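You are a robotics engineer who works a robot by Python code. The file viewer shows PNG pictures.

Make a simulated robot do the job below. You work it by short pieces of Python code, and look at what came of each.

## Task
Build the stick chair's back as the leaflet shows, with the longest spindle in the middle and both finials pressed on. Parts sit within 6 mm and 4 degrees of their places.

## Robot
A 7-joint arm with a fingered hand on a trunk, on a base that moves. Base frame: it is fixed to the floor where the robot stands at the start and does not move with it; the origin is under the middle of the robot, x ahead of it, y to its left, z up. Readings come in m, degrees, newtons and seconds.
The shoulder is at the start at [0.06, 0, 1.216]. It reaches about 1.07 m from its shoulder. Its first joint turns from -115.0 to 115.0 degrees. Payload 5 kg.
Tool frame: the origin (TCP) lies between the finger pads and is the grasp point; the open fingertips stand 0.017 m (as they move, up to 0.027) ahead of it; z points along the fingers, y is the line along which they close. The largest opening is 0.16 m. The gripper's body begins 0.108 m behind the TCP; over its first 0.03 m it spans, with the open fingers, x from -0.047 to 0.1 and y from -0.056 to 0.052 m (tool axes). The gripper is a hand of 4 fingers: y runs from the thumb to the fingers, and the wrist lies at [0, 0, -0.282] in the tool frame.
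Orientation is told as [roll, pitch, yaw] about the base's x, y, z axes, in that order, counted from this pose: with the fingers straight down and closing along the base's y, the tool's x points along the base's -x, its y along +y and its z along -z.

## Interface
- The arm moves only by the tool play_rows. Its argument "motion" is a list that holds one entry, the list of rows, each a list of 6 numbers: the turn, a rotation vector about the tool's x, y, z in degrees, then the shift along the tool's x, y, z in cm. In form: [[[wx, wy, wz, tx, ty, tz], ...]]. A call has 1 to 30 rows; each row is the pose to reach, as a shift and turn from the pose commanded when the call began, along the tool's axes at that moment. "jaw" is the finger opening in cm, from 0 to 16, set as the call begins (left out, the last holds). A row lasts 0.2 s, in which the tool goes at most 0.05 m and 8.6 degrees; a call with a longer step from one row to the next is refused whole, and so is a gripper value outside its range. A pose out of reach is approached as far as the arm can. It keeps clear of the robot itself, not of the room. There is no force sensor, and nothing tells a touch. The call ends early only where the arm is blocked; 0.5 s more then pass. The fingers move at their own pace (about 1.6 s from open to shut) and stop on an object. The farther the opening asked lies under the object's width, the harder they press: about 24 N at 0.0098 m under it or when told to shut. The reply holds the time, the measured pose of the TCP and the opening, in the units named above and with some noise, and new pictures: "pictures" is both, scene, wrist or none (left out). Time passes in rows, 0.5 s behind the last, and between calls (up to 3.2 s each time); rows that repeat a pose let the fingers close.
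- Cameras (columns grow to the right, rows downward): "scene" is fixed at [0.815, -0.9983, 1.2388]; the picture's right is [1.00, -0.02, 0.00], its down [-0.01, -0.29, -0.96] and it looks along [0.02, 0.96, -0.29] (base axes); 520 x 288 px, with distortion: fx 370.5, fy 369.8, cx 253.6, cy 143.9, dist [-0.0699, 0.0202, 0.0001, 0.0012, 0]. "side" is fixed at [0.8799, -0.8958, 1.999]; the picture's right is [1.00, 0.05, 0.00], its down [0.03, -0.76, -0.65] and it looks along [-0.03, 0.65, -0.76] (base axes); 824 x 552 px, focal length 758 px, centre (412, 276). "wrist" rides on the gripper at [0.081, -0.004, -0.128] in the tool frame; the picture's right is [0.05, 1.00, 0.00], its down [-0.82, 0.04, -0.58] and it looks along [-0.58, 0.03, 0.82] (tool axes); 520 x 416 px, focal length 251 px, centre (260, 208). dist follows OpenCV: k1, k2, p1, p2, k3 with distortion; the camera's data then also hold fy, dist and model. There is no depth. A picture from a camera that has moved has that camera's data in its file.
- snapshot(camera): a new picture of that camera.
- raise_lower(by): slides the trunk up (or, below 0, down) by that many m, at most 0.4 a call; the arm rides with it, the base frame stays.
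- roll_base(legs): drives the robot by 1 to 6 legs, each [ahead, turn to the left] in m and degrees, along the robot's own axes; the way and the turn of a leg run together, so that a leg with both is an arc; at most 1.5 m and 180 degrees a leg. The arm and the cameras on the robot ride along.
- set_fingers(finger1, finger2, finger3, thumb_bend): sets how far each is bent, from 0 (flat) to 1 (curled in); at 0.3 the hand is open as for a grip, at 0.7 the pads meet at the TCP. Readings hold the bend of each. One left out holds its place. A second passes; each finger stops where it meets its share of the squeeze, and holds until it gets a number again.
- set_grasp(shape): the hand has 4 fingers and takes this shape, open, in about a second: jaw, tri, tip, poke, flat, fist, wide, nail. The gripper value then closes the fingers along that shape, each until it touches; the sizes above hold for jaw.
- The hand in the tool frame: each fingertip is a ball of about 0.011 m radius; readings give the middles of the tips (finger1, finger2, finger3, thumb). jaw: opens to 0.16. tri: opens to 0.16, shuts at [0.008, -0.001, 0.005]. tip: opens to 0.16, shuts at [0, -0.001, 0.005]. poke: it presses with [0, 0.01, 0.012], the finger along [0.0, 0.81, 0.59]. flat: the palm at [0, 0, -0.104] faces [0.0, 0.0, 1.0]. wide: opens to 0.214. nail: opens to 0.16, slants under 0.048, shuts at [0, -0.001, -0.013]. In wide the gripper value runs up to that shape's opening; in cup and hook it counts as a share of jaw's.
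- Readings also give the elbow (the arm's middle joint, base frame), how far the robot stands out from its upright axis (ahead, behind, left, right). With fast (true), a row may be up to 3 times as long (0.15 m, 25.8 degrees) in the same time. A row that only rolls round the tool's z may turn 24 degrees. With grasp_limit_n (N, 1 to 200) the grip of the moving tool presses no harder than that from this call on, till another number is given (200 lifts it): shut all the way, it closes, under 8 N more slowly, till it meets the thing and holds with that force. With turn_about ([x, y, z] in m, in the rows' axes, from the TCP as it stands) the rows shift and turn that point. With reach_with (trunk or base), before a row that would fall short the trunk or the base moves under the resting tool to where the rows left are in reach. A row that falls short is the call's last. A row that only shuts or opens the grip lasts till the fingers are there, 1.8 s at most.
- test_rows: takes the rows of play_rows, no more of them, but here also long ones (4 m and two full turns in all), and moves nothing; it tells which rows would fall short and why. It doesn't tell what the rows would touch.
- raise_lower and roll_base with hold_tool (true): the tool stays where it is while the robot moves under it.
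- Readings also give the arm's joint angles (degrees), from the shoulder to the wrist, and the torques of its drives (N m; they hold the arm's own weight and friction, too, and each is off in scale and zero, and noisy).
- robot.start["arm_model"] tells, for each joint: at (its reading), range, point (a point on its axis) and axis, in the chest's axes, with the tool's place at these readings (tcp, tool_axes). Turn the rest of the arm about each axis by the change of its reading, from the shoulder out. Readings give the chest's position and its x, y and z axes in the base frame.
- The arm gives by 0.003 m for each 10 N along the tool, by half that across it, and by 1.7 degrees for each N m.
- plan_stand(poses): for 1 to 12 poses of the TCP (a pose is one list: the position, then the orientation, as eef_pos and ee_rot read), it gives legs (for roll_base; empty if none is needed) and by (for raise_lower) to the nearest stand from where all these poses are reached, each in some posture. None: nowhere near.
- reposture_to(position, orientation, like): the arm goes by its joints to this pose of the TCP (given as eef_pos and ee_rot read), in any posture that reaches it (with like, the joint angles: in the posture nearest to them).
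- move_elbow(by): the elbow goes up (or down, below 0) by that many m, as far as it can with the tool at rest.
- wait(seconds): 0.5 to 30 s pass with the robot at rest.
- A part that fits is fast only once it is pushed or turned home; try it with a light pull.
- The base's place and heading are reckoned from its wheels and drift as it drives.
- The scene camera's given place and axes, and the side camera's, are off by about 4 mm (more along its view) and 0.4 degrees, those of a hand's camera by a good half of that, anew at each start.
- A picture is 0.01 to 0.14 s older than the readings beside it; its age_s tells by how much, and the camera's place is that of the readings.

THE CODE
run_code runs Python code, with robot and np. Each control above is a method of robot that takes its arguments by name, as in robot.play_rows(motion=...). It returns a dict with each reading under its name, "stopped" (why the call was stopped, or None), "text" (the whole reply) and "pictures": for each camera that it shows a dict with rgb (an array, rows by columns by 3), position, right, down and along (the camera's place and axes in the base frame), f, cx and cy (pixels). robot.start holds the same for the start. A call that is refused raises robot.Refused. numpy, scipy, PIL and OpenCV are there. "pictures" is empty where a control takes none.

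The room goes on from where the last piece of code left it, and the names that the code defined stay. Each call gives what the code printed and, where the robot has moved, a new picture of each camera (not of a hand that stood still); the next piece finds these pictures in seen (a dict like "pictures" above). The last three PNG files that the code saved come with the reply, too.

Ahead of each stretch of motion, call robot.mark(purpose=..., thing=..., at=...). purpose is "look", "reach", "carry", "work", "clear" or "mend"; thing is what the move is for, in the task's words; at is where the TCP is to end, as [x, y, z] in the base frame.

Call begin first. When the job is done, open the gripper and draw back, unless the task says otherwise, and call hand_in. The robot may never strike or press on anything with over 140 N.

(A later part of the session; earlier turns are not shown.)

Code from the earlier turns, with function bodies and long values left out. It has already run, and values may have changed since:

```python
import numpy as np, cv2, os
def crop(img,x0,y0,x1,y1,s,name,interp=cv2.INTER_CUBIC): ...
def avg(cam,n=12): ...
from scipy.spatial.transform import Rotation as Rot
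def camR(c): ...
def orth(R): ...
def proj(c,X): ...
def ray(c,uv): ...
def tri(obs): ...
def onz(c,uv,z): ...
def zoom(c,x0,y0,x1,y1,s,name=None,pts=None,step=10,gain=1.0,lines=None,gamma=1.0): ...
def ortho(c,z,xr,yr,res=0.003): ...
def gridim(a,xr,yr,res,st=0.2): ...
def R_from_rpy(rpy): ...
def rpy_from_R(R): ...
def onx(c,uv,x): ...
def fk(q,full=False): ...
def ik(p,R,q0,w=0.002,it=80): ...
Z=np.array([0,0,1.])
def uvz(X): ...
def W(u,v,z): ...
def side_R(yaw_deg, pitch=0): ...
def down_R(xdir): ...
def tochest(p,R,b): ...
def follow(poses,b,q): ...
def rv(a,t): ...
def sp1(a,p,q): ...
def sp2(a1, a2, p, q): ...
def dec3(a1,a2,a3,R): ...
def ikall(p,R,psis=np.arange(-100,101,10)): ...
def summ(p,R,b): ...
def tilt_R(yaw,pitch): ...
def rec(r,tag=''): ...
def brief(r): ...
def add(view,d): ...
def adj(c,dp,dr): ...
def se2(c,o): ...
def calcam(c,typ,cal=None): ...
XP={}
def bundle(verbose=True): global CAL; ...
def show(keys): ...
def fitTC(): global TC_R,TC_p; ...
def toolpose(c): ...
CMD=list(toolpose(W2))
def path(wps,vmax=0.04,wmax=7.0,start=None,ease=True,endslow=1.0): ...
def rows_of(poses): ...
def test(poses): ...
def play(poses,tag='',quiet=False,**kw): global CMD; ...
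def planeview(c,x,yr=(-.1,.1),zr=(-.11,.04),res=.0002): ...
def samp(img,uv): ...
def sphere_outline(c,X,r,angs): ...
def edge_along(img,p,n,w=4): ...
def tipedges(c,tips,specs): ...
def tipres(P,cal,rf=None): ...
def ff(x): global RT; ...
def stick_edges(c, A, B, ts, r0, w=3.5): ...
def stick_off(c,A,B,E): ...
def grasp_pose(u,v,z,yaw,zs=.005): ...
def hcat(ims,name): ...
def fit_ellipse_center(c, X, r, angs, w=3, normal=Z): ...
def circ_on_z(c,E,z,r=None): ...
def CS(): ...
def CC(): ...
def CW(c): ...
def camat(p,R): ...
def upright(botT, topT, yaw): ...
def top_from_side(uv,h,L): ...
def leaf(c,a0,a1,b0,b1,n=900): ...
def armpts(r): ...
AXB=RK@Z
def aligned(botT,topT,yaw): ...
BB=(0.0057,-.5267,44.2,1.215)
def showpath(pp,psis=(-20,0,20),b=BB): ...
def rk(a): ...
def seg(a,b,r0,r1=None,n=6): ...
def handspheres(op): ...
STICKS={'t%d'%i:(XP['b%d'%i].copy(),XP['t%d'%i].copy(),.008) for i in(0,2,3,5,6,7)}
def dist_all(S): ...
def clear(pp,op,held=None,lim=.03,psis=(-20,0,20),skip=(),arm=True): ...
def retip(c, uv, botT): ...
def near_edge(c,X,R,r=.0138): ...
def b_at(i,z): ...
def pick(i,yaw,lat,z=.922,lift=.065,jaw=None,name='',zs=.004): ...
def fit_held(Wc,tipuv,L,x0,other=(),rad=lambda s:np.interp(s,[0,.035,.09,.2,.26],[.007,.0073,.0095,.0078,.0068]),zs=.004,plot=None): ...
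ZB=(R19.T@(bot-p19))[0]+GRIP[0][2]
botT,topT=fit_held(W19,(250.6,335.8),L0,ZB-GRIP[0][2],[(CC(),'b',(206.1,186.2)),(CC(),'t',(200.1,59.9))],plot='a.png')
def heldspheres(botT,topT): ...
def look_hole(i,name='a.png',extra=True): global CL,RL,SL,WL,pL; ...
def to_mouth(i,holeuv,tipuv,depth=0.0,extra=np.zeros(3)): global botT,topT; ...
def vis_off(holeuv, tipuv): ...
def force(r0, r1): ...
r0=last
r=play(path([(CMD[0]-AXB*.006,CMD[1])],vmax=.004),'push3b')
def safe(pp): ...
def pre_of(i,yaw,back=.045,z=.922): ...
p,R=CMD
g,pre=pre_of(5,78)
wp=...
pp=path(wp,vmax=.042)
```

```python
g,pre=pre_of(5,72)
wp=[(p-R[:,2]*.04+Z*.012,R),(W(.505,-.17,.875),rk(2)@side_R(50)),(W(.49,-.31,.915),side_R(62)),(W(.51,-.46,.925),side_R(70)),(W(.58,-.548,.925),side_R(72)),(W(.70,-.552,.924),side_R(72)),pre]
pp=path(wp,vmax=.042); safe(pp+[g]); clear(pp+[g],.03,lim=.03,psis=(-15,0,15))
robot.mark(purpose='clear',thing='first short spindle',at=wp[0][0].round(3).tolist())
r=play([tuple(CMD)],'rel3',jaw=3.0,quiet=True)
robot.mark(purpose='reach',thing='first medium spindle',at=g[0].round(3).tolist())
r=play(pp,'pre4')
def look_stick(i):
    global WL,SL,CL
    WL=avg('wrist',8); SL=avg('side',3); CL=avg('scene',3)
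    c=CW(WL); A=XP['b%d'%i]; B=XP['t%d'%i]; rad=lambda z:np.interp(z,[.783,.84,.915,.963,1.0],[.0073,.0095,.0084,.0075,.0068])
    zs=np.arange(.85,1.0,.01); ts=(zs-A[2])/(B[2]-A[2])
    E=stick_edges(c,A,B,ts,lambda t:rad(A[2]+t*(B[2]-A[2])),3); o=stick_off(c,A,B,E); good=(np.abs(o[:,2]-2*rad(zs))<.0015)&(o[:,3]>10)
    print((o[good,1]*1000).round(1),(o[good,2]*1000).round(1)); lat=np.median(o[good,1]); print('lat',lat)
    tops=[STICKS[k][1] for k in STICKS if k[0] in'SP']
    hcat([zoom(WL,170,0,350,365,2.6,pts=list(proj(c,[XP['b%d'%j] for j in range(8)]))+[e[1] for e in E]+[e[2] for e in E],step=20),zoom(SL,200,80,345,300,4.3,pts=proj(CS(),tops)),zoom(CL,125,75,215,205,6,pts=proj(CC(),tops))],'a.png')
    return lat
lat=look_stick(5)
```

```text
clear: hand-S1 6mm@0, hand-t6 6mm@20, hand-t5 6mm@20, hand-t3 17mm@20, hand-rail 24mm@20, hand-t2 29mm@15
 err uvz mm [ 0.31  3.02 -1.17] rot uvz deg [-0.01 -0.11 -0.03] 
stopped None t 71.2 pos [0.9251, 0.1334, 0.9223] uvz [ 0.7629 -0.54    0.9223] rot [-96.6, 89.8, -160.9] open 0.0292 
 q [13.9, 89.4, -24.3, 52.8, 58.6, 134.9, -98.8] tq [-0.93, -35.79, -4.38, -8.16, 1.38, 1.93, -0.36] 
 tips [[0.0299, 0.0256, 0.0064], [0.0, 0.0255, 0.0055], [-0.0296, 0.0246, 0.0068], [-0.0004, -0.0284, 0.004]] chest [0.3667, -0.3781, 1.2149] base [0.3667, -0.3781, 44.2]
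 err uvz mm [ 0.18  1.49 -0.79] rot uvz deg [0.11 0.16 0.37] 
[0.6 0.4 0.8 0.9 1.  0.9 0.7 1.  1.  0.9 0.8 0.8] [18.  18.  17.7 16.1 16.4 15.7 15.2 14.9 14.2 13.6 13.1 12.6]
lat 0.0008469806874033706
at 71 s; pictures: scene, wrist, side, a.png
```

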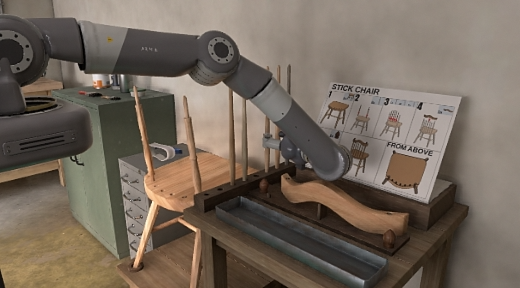

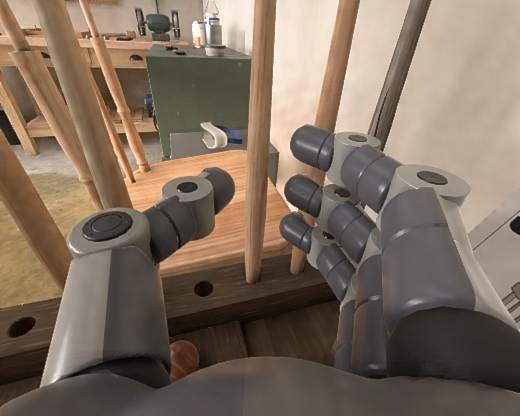

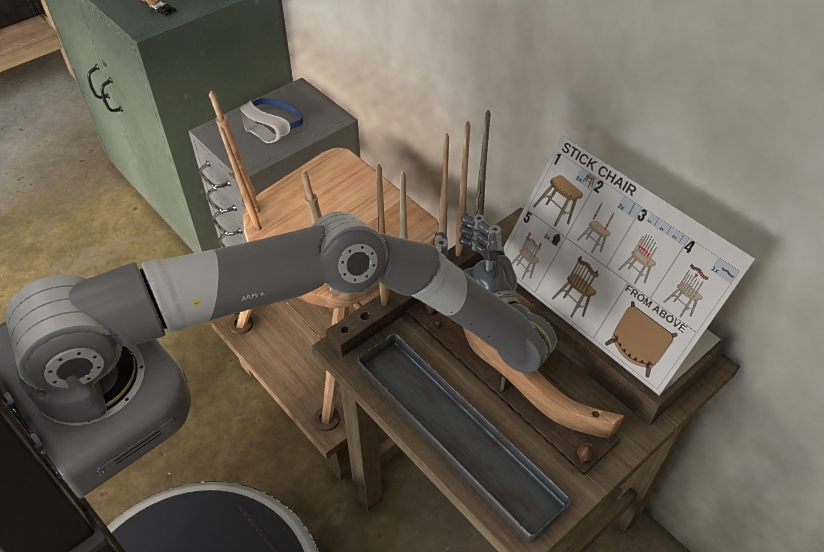

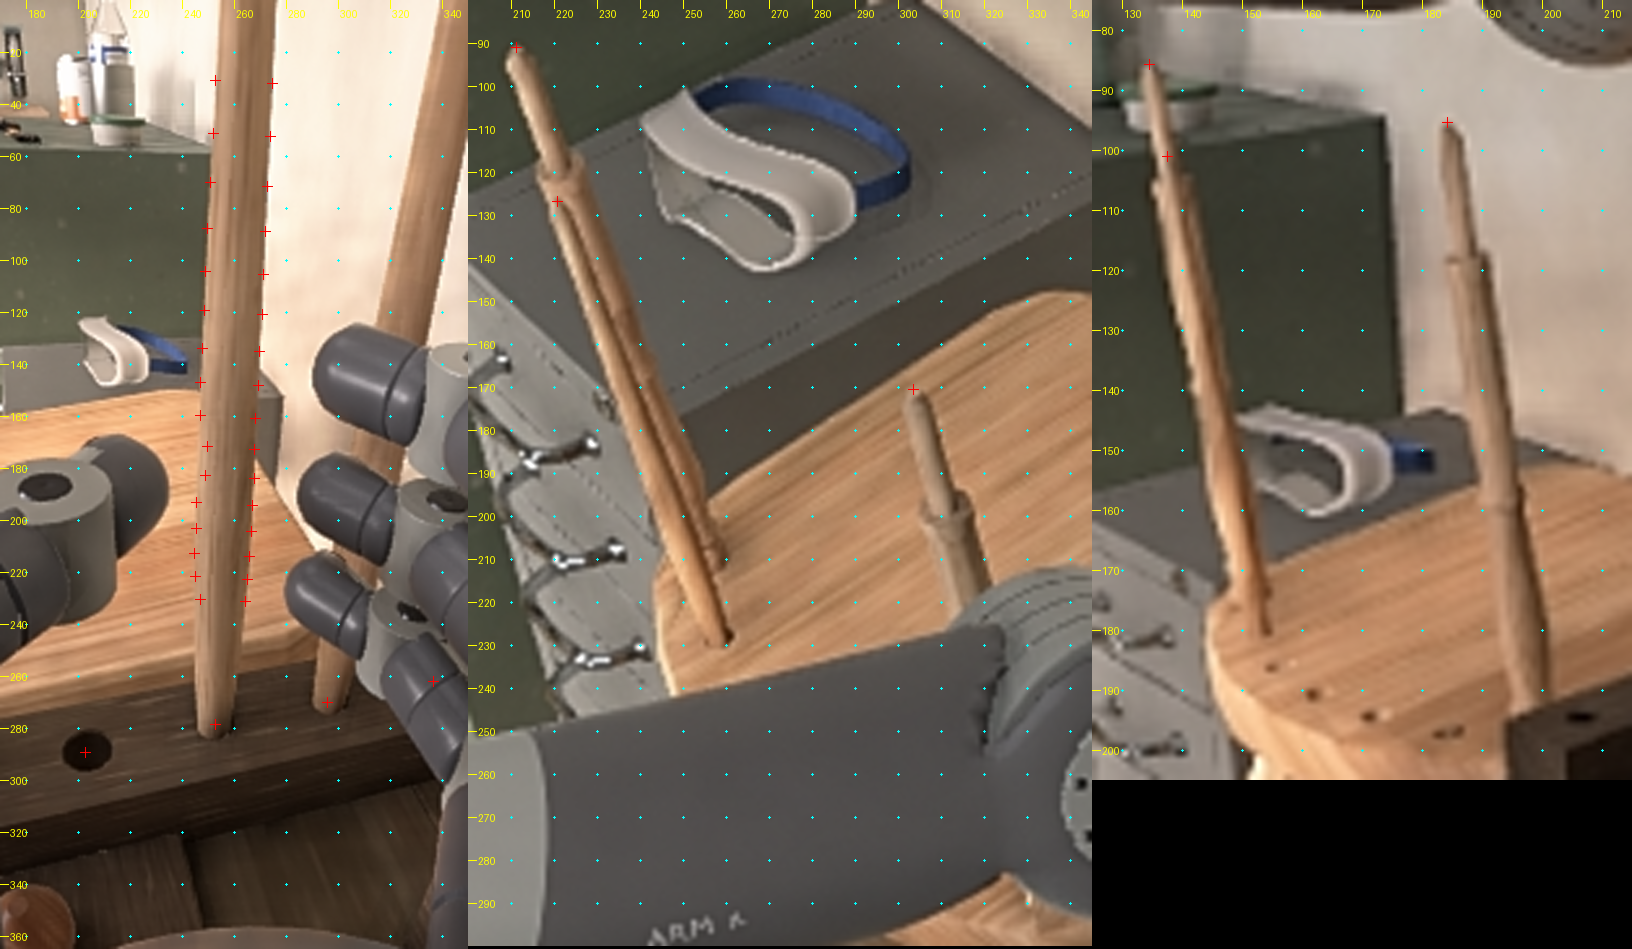

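```python
r=pick(5,72,lat)
robot.mark(purpose='carry',thing='first medium spindle',at=W(.56,-.097,.83).round(3).tolist())
r=play(path([(CMD[0]+Z*.072,CMD[1])],vmax=.02),'lift4')
def look_lift(i):
    global WL,SL,CL,pL,RL,Lc,x0c
    WL=avg('wrist',8); SL=avg('side',3); CL=avg('scene',3); pL,RL=toolpose(WL)
    Lc=XP['t%d'%i][2]-ZB; x0c=ZB-GRIP[0][2]; b=pL+RL@np.array([x0c,0,.005]); t=pL+RL@np.array([x0c+Lc,0,.003])
    ims=[zoom(WL,230,315,272,362,13,step=5,pts=proj(CW(WL),[b]),gamma=.8)]
    for im,cam in((SL,CS()),(CL,CC())):
        for X in(t,b):
            u=proj(cam,X)[0]; ims.append(zoom(im,u[0]-9,u[1]-12,u[0]+9,u[1]+14,14,step=5,pts=[u],gamma=.85)); print(u)
    print(proj(CW(WL),[b])); hcat(ims,'a.png')
look_lift(5)
```

```text
err uvz mm [-0.5   2.57  0.31] rot uvz deg [0.21 0.17 0.02] 
stick in tool [-0.0003  0.001   0.0032]
 err uvz mm [-0.53  2.33  0.38] rot uvz deg [0.19 0.15 0.01] 
0.0105 [[0.0301, 0.0168, 0.0063], [0.0006, 0.0184, 0.0057], [-0.0294, 0.0175, 0.0073], [-0.0001, -0.0163, 0.0042]]
stopped None t 75.4 pos [0.9031, 0.1754, 0.9949] uvz [ 0.7758 -0.4944  0.9949] rot [-30.6, 89.9, -95.1] open 0.0108 
 q [8.3, 80.0, -24.3, 63.4, 61.2, 132.4, -97.1] tq [-0.23, -35.46, -4.76, -8.36, 1.32, 2.15, -0.38] 
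 tips [[0.0301, 0.0168, 0.0063], [0.0, 0.0172, 0.0065], [-0.0295, 0.0166, 0.007], [-0.0001, -0.0163, 0.0042]] chest [0.3666, -0.3764, 1.2248] base [0.3667, -0.378, 44.2]
 err uvz mm [ 0.5   1.95 -0.06] rot uvz deg [ 0.    0.2  -0.07] 
[448.0601 100.4455]
[441.0349 253.5952]
[267.9529  42.5233]
[266.8077 161.5696]
[[250.2534 336.7057]]
at 75 s; pictures: scene, wrist, side, a.png
```

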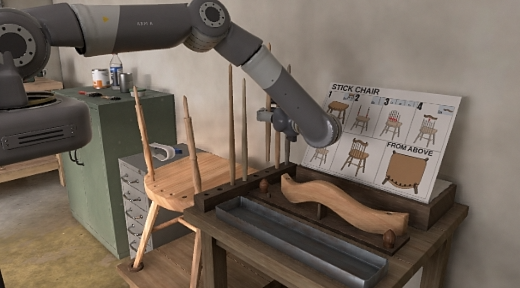

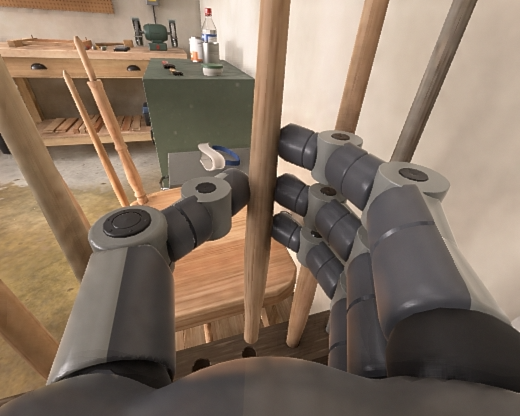

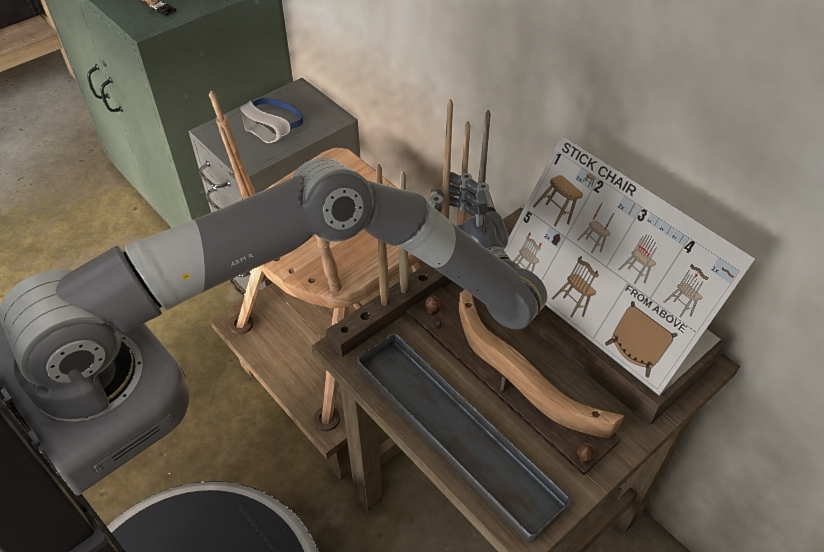

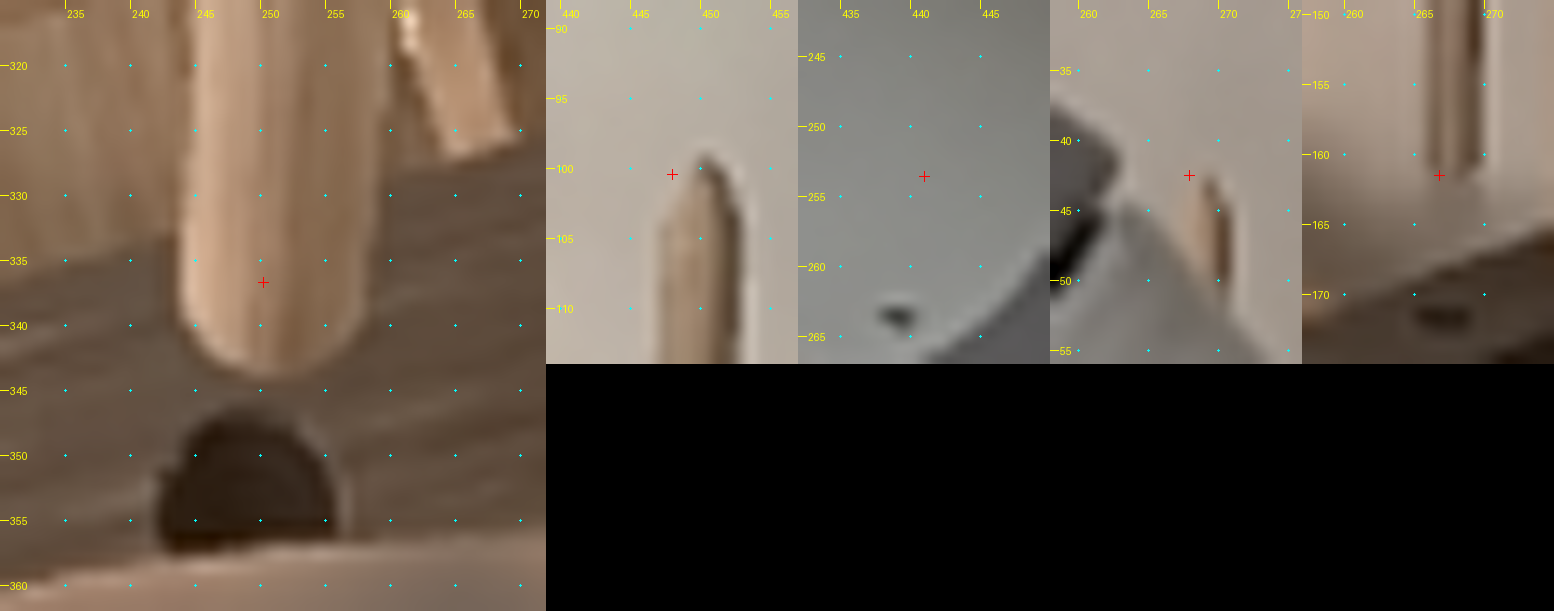

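```python
botT,topT=fit_held(WL,(250.9,337.6),Lc,x0c,[(CC(),'b',(267.8,161.6)),(CC(),'t',(269.2,42.3)),(CS(),'t',(450.3,99.0))])
del STICKS['t5']
Rh=aligned(botT,topT,38); hov=(XP['h2']+AXB*.012-Rh@botT-W(0,.001,0),Rh); print(uvz(hov[0]))
p,R=CMD
wp=[(p-R[:,2]*.045,R),(W(.70,-.555,.995),side_R(73)),(W(.58,-.55,.992),side_R(73)),(W(.51,-.46,.98),side_R(70)),(W(.485,-.32,.945),side_R(62)),(W(.495,-.20,.90),rk(2)@side_R(50)),(hov[0]-Rh[:,2]*.03+Z*.01,Rh),hov]
pp=path(wp,vmax=.038); print(len(pp)); safe(pp+[(hov[0]-AXB*.05,Rh)]); clear(pp+[(hov[0]-AXB*.048,Rh)],.012,heldspheres(botT,topT),lim=.035)
```

```text
bot [-0.1742  0.0009  0.0035] top [0.2156 0.0038 0.0035] res [ 0.  -0.1 -0.3 -0.4  0.2  0.  -0.7 -0.1 -0.1 -0.   0.3  0.3  0.3  0.4  0.1  0.   0.2  0.1  0.1  0.5  0.1  0.5 -0.3 -0.  -1.4 -0.6 -0.6 -0.3 -0.7  0.6]
[ 0.5543 -0.0964  0.8591]
22
clear: held-seat -8mm@22, hand-t6 18mm@0, held-rail 20mm@3, held-rack 20mm@9, held-f0 22mm@3, hand-t3 22mm@0, hand-S1 28mm@21, hand-t2 34mm@5, held-t6 35mm@0
at 75 s; pictures: scene, wrist, side
```

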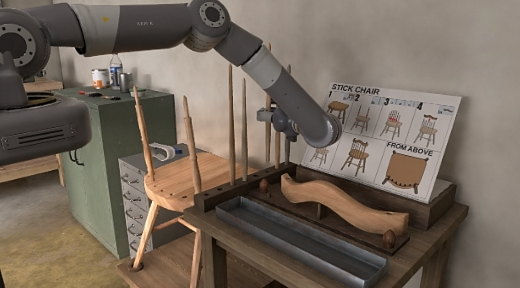

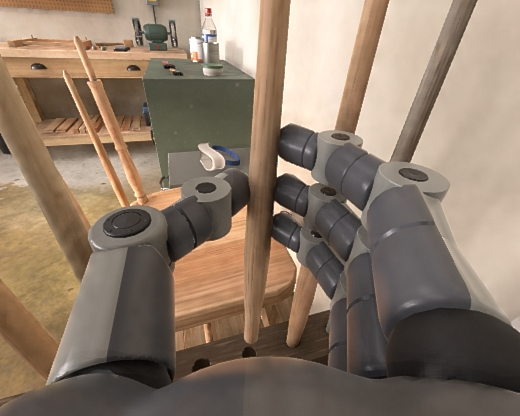

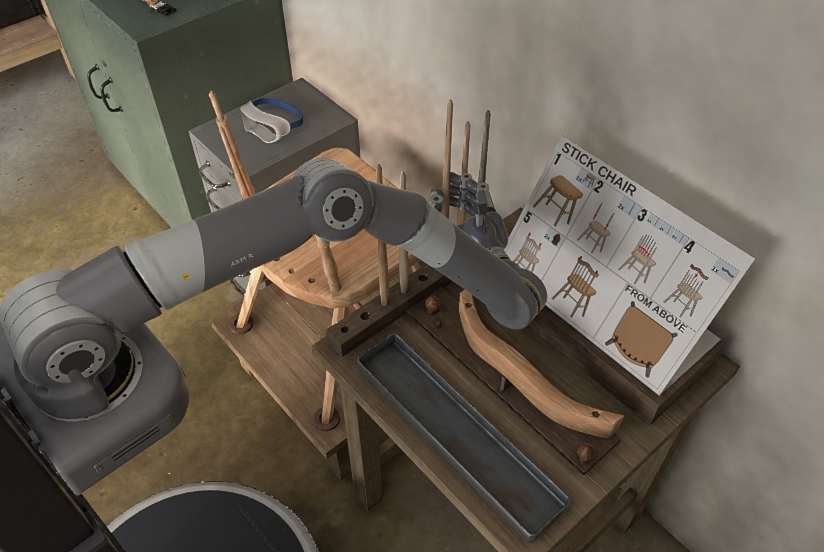

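```python
def selfclear(pp,held,psis=(-20,0,25)):
    Rb=Rot.from_euler('z',BB[2],degrees=True).as_matrix(); best=9
    for p,R in pp:
        Hs=held[:,:3]@R.T+p
        for x in ikall(*tochest(p,R,BB),psis=psis):
            if x[2][5]>0:
                J=(Rb@fk(x[2],True)[2].T).T+W(BB[0],BB[1],BB[3]); S=np.array(seg(J[5],J[4],.052,n=8)+seg(J[3],J[3],.07,n=1)+seg(J[3],J[1],.06,n=8))
                best=min(best,(np.linalg.norm(Hs[:,None]-S[None,:,:3],axis=2)-S[None,:,3]-held[:,3:4]).min())
    return best
hov=(XP['h2']+AXB*.005-Rh@botT-W(0,.001,0),Rh); wp[-2:]=[(hov[0]-Rh[:,2]*.025+Z*.02,Rh),hov]
pp=path(wp,vmax=.038,endslow=.6); safe(pp); sc=selfclear(pp,heldspheres(botT,topT)); print(sc); assert sc>.03
r=play(pp,'carry4'); CURH='h2'; look_hole(2)
```

```text
0.10225174049440697
stopped None t 80.3 pos [0.4688, 0.3132, 0.852] uvz [ 0.5556 -0.0955  0.852 ] rot [137.9, 84.2, 39.5] open 0.0109 
 q [-14.2, 90.3, 24.6, 104.5, 114.9, 121.4, -164.1] tq [-0.3, -26.93, 5.34, 0.03, -0.85, 0.78, -0.33] 
 tips [[0.0301, 0.0168, 0.0063], [0.0, 0.0172, 0.0065], [-0.0295, 0.0166, 0.007], [-0.0001, -0.0163, 0.0042]] chest [0.3657, -0.3766, 1.2217] base [0.3667, -0.3781, 44.2]
 err uvz mm [-0.32  2.84  1.14] rot uvz deg [0.09 0.05 0.25] 
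tip [ 0.5759 -0.093   0.6804] hole [ 0.5769 -0.0952  0.6743] along 0.006169388251682695 tilt [ 0.04 -0.12]
px [[251.0834 337.6575]
 [252.7356 341.893 ]]
at 80 s; pictures: scene, wrist, side, a.png
```

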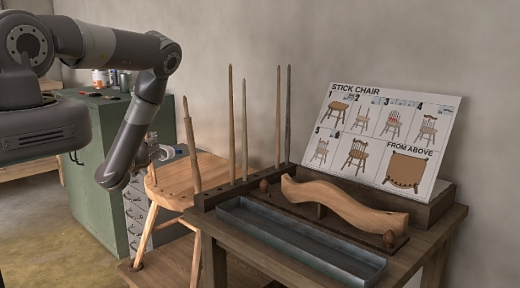

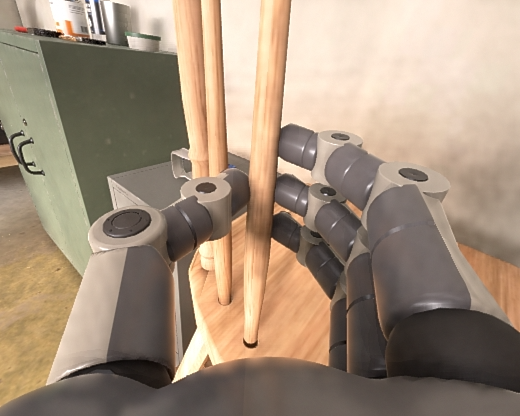

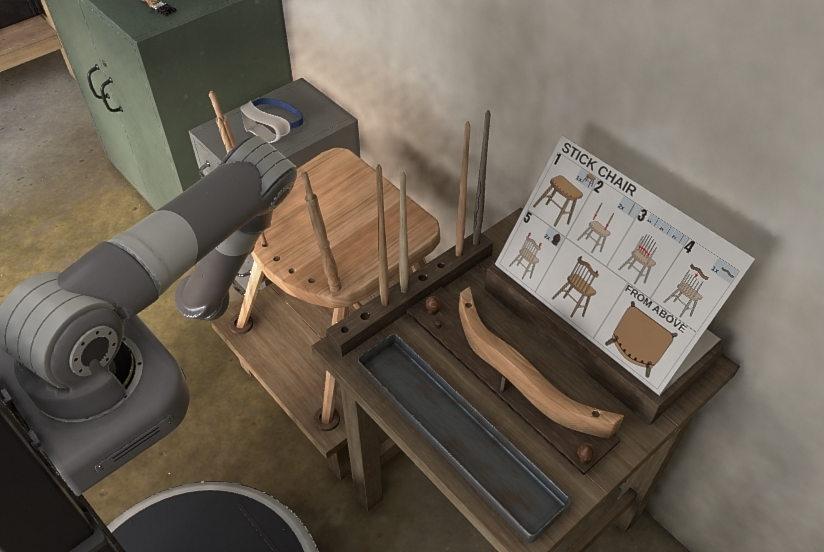

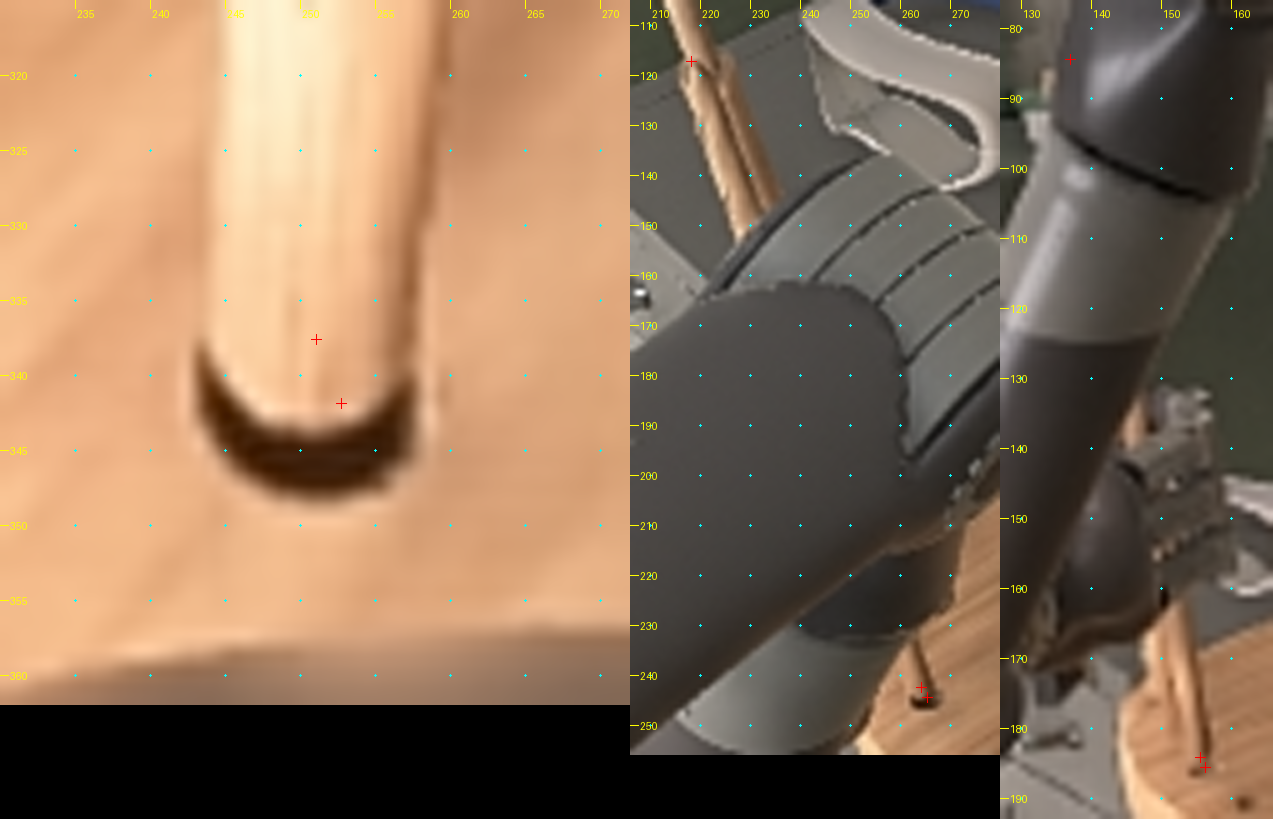

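```python
def insert(i,holeuv,tipuv,name):
    global r0
    d,hgt=vis_off(holeuv,tipuv); print('off',uvz(d),'hgt',hgt)
    hgt=(hgt+.005)/2
    p,R=CMD; r0=last
    robot.mark(purpose='work',thing=name,at=(p+d-AXB*(hgt+.036)).round(3).tolist())
    rows=[(p+d-AXB*.001,R),(p+d-AXB*hgt,R),(p+d-AXB*(hgt+.007),R)]
    r=play(rows,'feed',quiet=True); F=force(r0,r); print('F',F); print(r['fingertips'])
    a=r['pictures']['wrist']; im1=zoom(a,230,310,272,352,12,step=5)
    if F[2]>4.5 or r['stopped']: im1.save('a.png'); print('LOAD AT MOUTH'); return False
    r=play(path([(CMD[0]-AXB*.0325,R)],vmax=.009),'push',quiet=True); print('F',force(r0,r),r['opening'])
    pp_,RR=toolpose(r['pictures']['wrist']); print('depth',(pp_+RR@botT-XP['h%d'%i])@AXB)
    hcat([im1,zoom(r['pictures']['wrist'],230,300,272,342,12,step=5)],'a.png'); return True
insert(2,(250.7,341.0),(250.6,337.3),'first medium spindle')
```

```text
off [-0.0003 -0.0006 -0.    ] hgt 0.006166745871747512
 err uvz mm [0.59 2.83 0.7 ] rot uvz deg [ 0.22 -0.03  0.13] 
F [ 2.2  0.9 -1.4]
[[0.0301, 0.0168, 0.0063], [0.0, 0.0172, 0.0065], [-0.0295, 0.0166, 0.007], [-0.0001, -0.0163, 0.0042]]
 err uvz mm [2.56 1.99 2.56] rot uvz deg [ 0.38 -0.19  0.28] 
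F [-0.6 -0.4  7.8] 0.0111
depth -0.03776719616749431
at 83 s; pictures: scene, wrist, side, a.png
```

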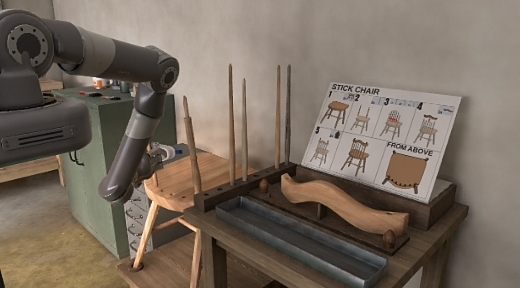

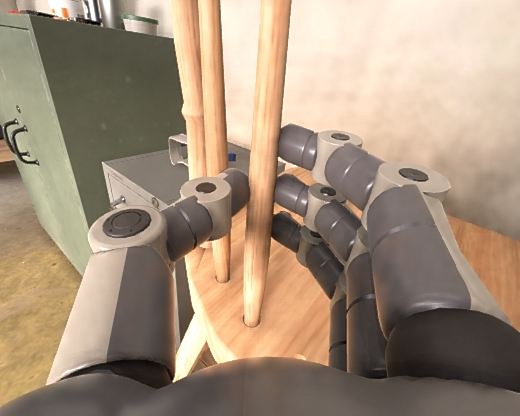

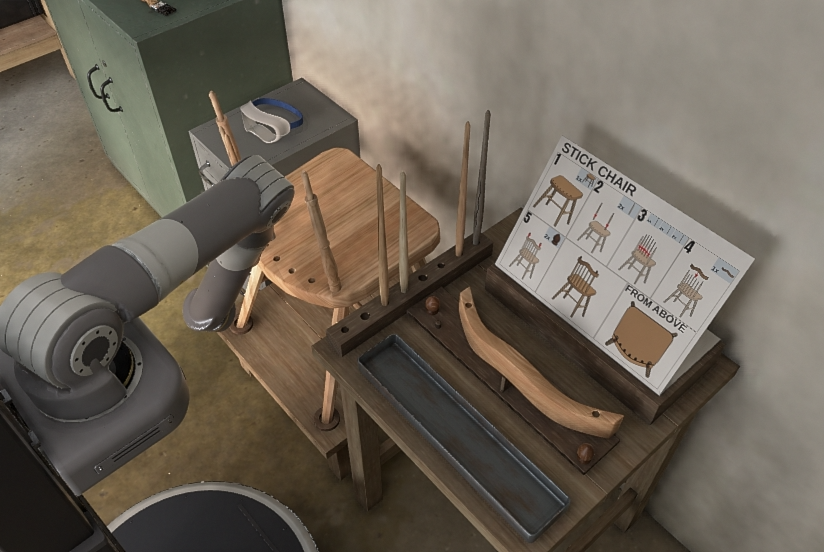

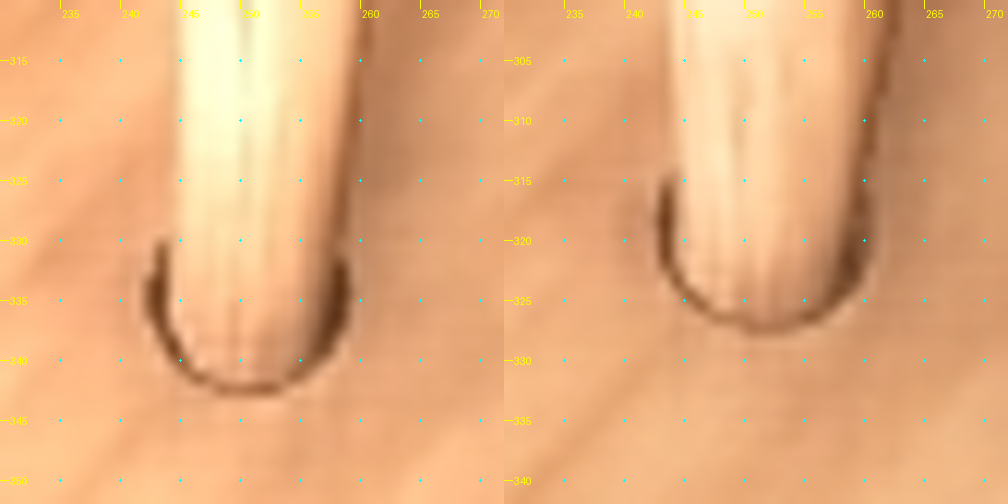

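```python
STICKS['S2']=(XP['h2'].copy(),XP['h2']+AXB*.354,.009)
p,R=CMD
g,pre=pre_of(2,64)
wp=[(p-R[:,2]*.035+Z*.012,R),(W(.495,-.21,.87),rk(2)@side_R(50)),(W(.49,-.33,.91),side_R(62)),(W(.515,-.47,.922),side_R(66)),(W(.56,-.532,.922),side_R(65)),pre]
pp=path(wp,vmax=.042); safe(pp+[g]); clear(pp+[g],.03,lim=.03,psis=(-15,0,15))
robot.mark(purpose='clear',thing='first medium spindle',at=wp[0][0].round(3).tolist())
r=play([tuple(CMD)],'rel4',jaw=3.0,quiet=True)
robot.mark(purpose='reach',thing='longest spindle',at=g[0].round(3).tolist())
r=play(pp,'pre5'); lat=look_stick(2)
```

```text
clear: hand-S2 4mm@0, hand-t2 6mm@15, hand-t3 10mm@15
 err uvz mm [1.24 2.45 0.86] rot uvz deg [0.11 0.05 0.19] 
stopped None t 87.4 pos [0.8021, 0.0261, 0.9221] uvz [ 0.5998 -0.5332  0.9221] rot [-82.2, 89.9, -154.4] open 0.0291 
 q [17.3, 74.8, -17.8, 97.8, 46.5, 135.1, -130.4] tq [-1.0, -30.4, -4.59, -2.74, 0.46, 1.45, -0.39] 
 tips [[0.0301, 0.0256, 0.0072], [0.0, 0.0253, 0.006], [-0.0301, 0.0256, 0.005], [0.0003, -0.0282, 0.0051]] chest [0.3669, -0.3776, 1.2232] base [0.3667, -0.3781, 44.2]
 err uvz mm [-0.86  1.46 -0.33] rot uvz deg [0.16 0.32 0.31] 
[-0.6  0.3  0.6  0.5  0.5  0.4  0.7  0.5  0.6  0.8  0.7  0.6  0.7  0.6  0.5] [16.9 17.9 18.6 17.4 17.4 17.  16.5 16.1 16.4 15.2 14.7 14.  13.8 12.9 12.4]
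lat 0.0005765288003968514
at 87 s; pictures: scene, wrist, side, a.png
```

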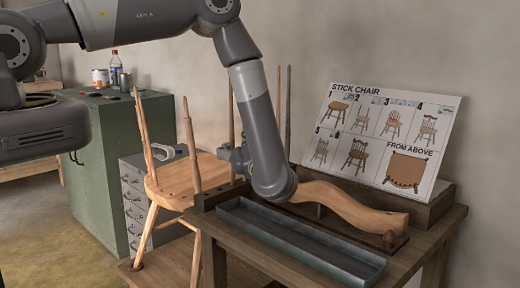

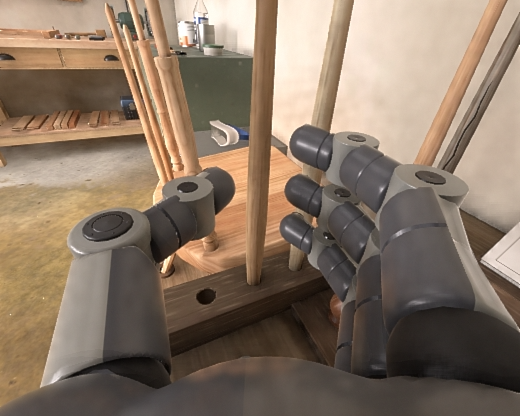

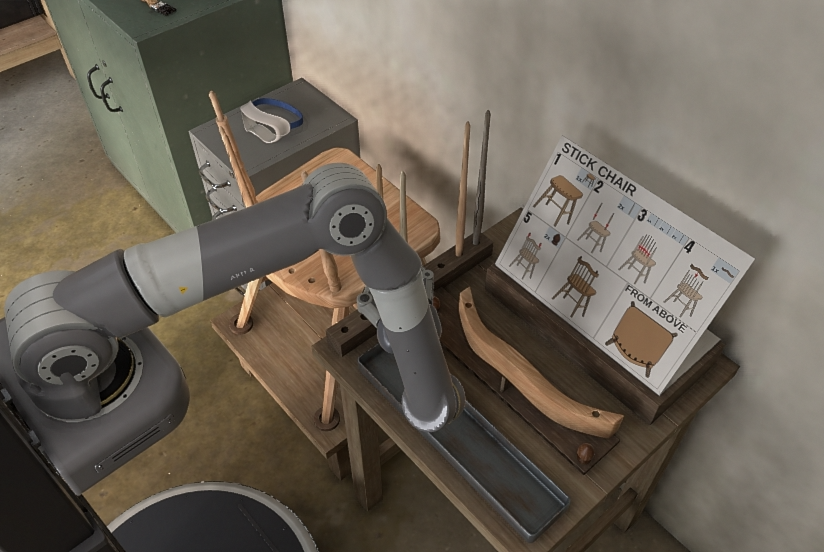

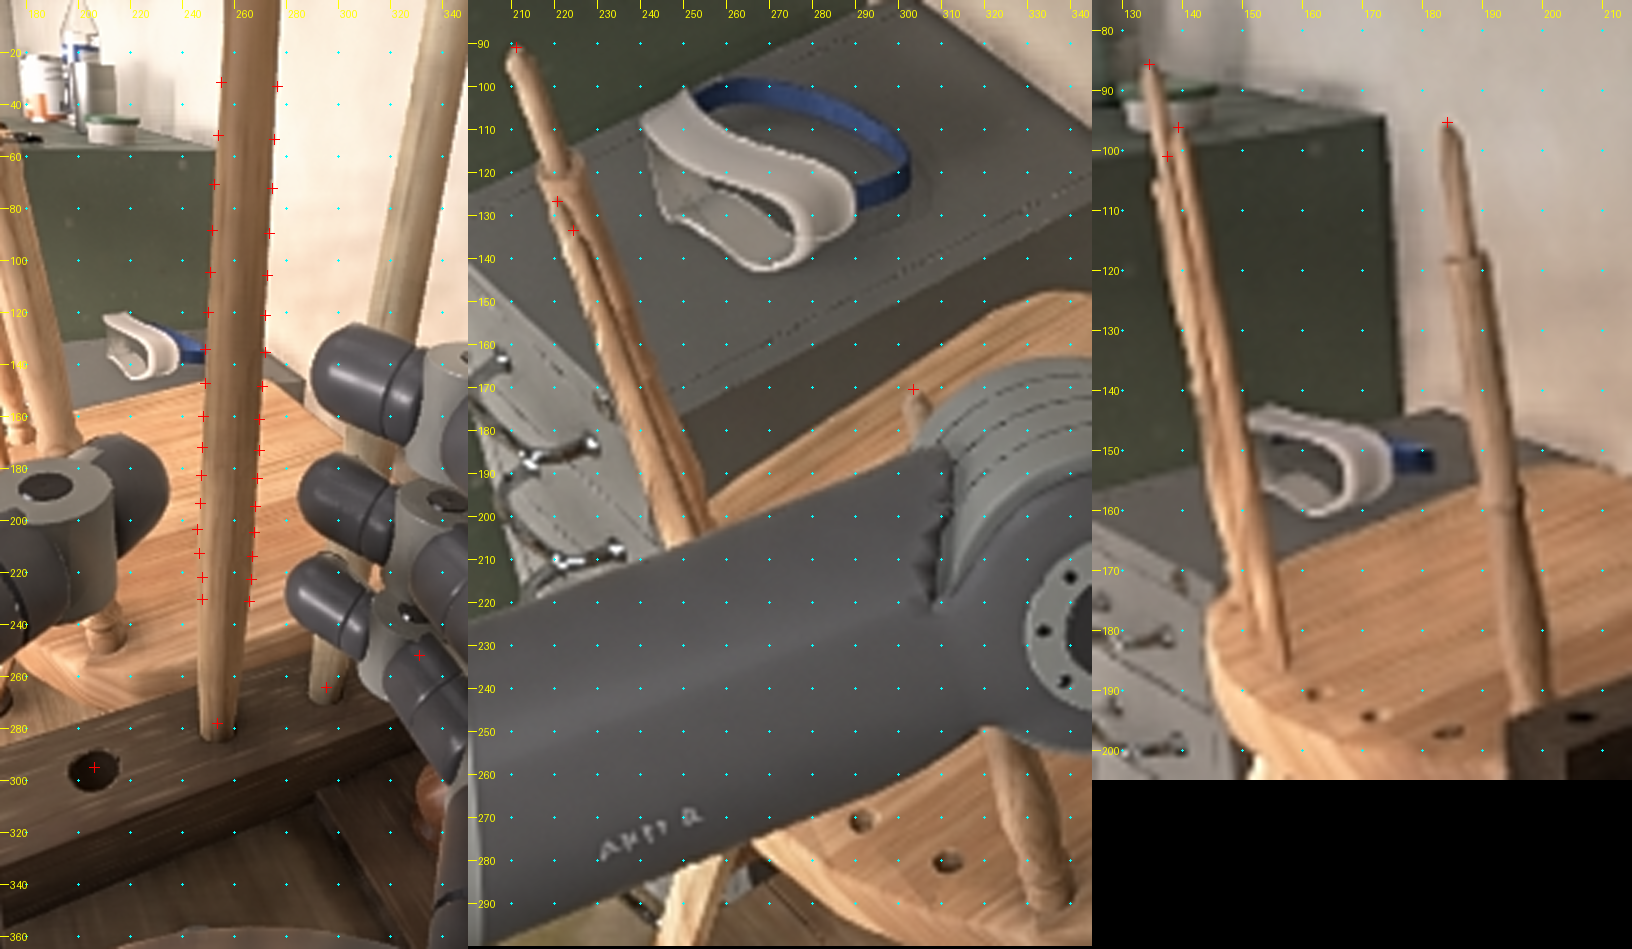

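```python
r=pick(2,64,lat)
robot.mark(purpose='carry',thing='longest spindle',at=W(.555,-.152,.83).round(3).tolist())
r=play(path([(CMD[0]+Z*.06,CMD[1])],vmax=.02),'lift5'); look_lift(2)
```

```text
err uvz mm [0.32 1.52 0.41] rot uvz deg [0.21 0.19 0.13] 
stick in tool [-0.0004 -0.001   0.0034]
 err uvz mm [0.12 1.4  0.45] rot uvz deg [0.18 0.19 0.13] 
0.0126 [[0.03, 0.0174, 0.006], [0.0004, 0.0177, 0.0064], [-0.0302, 0.0178, 0.0054], [-0.0001, -0.0165, 0.0043]]
stopped None t 91.4 pos [0.7876, 0.0686, 0.9828] uvz [ 0.6185 -0.4924  0.9828] rot [-64.5, 89.8, -136.9] open 0.0126 
 q [10.2, 66.6, -19.8, 104.7, 51.6, 134.6, -126.9] tq [-0.42, -29.83, -4.31, -3.15, 0.45, 1.79, -0.33] 
 tips [[0.03, 0.0174, 0.006], [0.0004, 0.0177, 0.0064], [-0.0302, 0.0178, 0.0054], [-0.0001, -0.0171, 0.0027]] chest [0.366, -0.3779, 1.2241] base [0.3667, -0.378, 44.2]
 err uvz mm [-0.87  3.25 -0.37] rot uvz deg [0.09 0.33 0.15] 
[376.8294 136.2342]
[383.1585 294.9001]
[229.5781  42.0134]
[231.7979 177.3165]
[[250.2515 336.7409]]
at 91 s; pictures: scene, wrist, side, a.png
```

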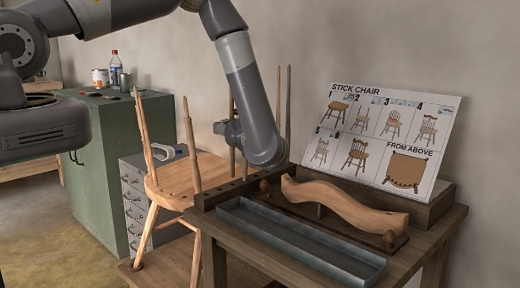

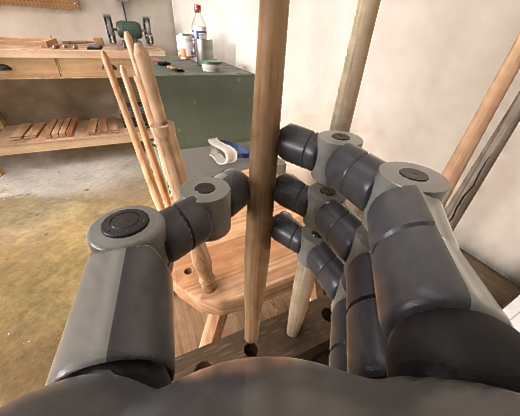

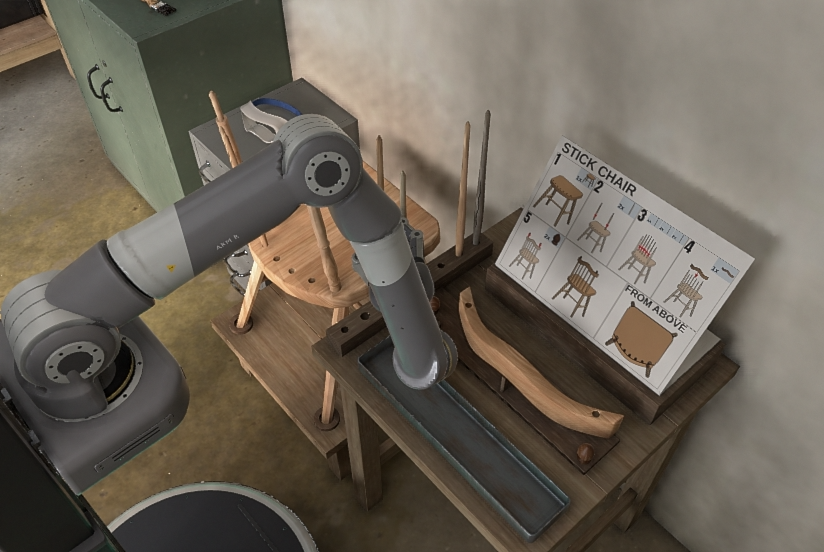

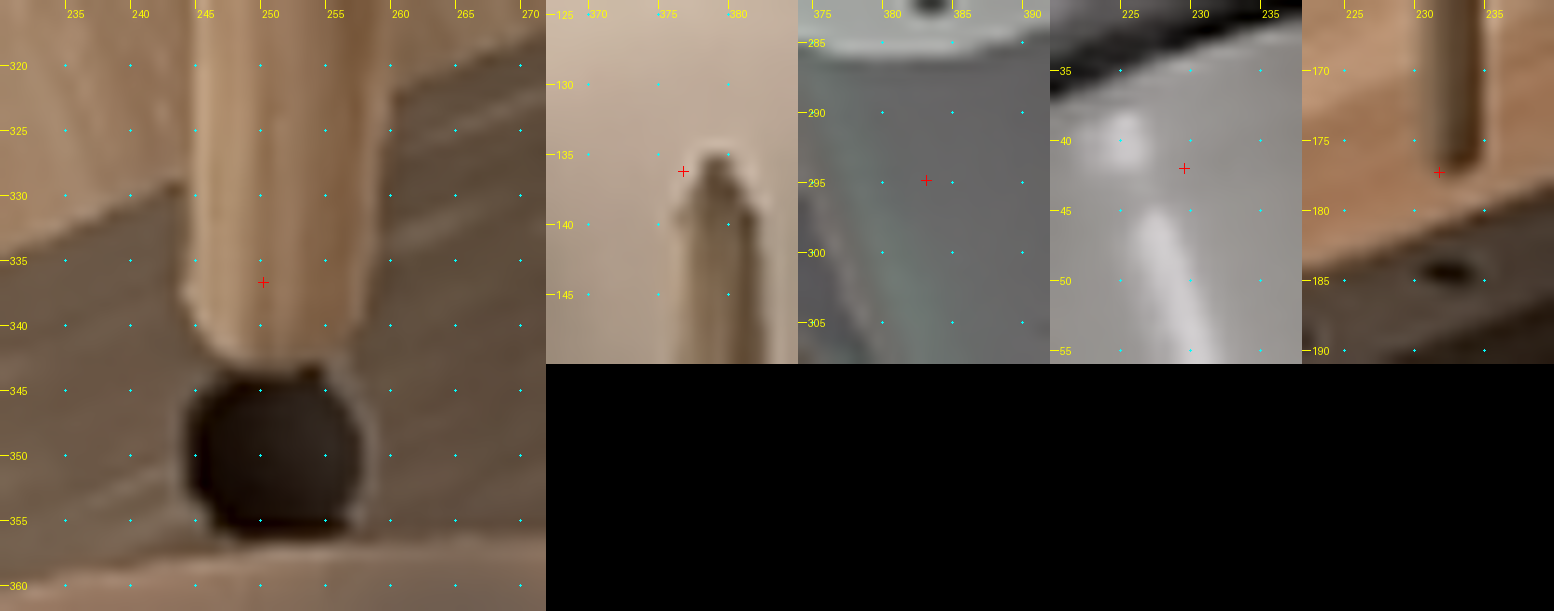

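```python
botT,topT=fit_held(WL,(250.9,337.4),Lc,x0c,[(CC(),'b',(232.5,177.2)),(CS(),'t',(379.2,135.0))])
del STICKS['t2']
Rh=aligned(botT,topT,40); hov=(XP['h3']+AXB*.005-Rh@botT-W(0,.001,0),Rh); print(uvz(hov[0]))
p,R=CMD
wp=[(W(.555,-.465,.982),side_R(66)),(W(.50,-.38,.965),side_R(65)),(W(.49,-.27,.925),side_R(58)),(hov[0]-Rh[:,2]*.025+Z*.022,rk(4)@side_R(44)),hov]
pp=path(wp,vmax=.038,endslow=.6); print(len(pp)); safe(pp+[(hov[0]-AXB*.045,Rh)]); clear(pp+[(hov[0]-AXB*.042,Rh)],.012,heldspheres(botT,topT),lim=.035); sc=selfclear(pp,heldspheres(botT,topT)); print(sc)
```

```text
bot [-0.1744  0.0009  0.0039] top [0.2327 0.0034 0.0039] res [-0.7 -0.3 -0.4  1.  -0.3  0.   0.2 -0.  -0.6 -0.1 -0.1  0.3  0.3  0.2  0.2  0.1  0.2  0.1  0.2  0.6  0.1  0.5 -0.1  0.  -0.8 -0.2 -1.1  0.2]
[ 0.5488 -0.1517  0.8522]
14
clear: held-seat -8mm@14, held-rack 21mm@2, hand-t3 22mm@0, hand-S2 22mm@13
0.10466940321416798
at 91 s; pictures: scene, wrist, side
```

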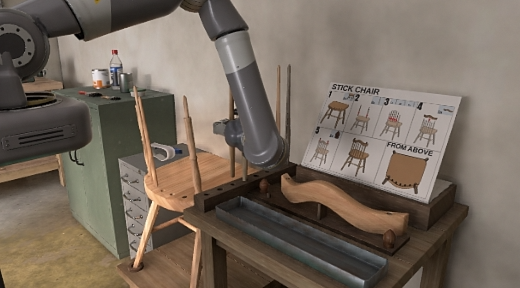

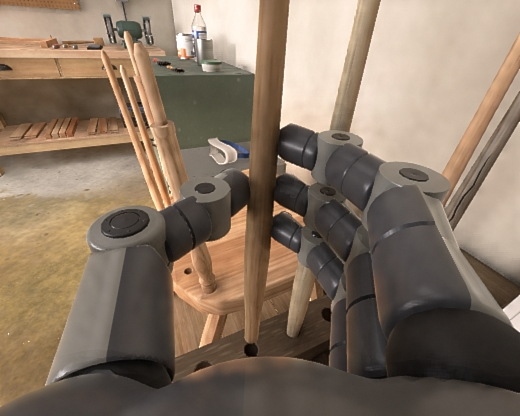

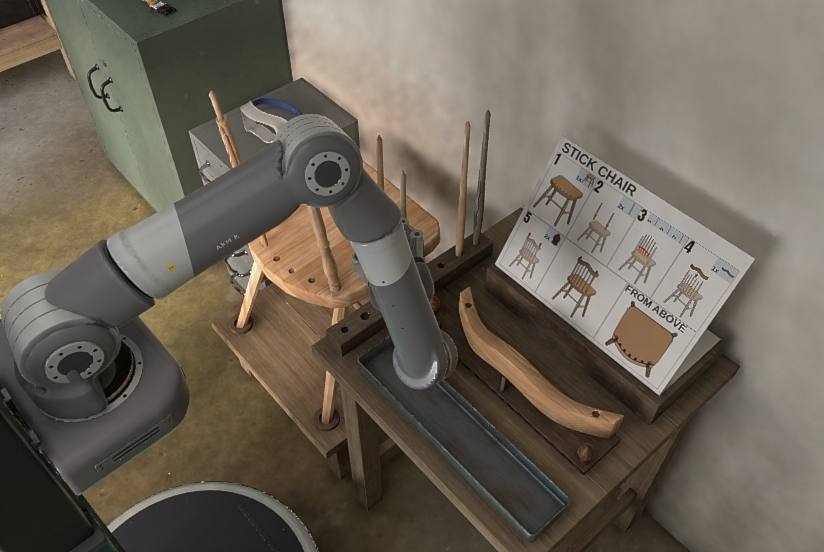

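```python
r=play(pp,'carry5'); CURH='h3'; look_hole(3)
```

```text
stopped None t 94.8 pos [0.5013, 0.268, 0.8531] uvz [ 0.5481 -0.1507  0.8531] rot [138.7, 84.2, 42.4] open 0.0128 
 q [-16.0, 86.6, 14.8, 110.2, 108.8, 131.0, -161.7] tq [-0.25, -27.4, 3.02, 0.85, -0.59, 0.8, -0.29] 
 tips [[0.03, 0.0174, 0.006], [0.0004, 0.0177, 0.0064], [-0.03, 0.0172, 0.006], [-0.0001, -0.0171, 0.0027]] chest [0.3664, -0.377, 1.2213] base [0.3667, -0.3781, 44.2]
 err uvz mm [ 0.43  1.36 -0.24] rot uvz deg [ 0.3   0.18 -0.01] 
tip [ 0.5702 -0.1487  0.6788] hole [ 0.5708 -0.1499  0.6741] along 0.0047186736094434415 tilt [ 0.18 -0.3 ]
px [[251.1368 337.4385]
 [252.0116 340.5432]]
at 95 s; pictures: scene, wrist, side, a.png
```

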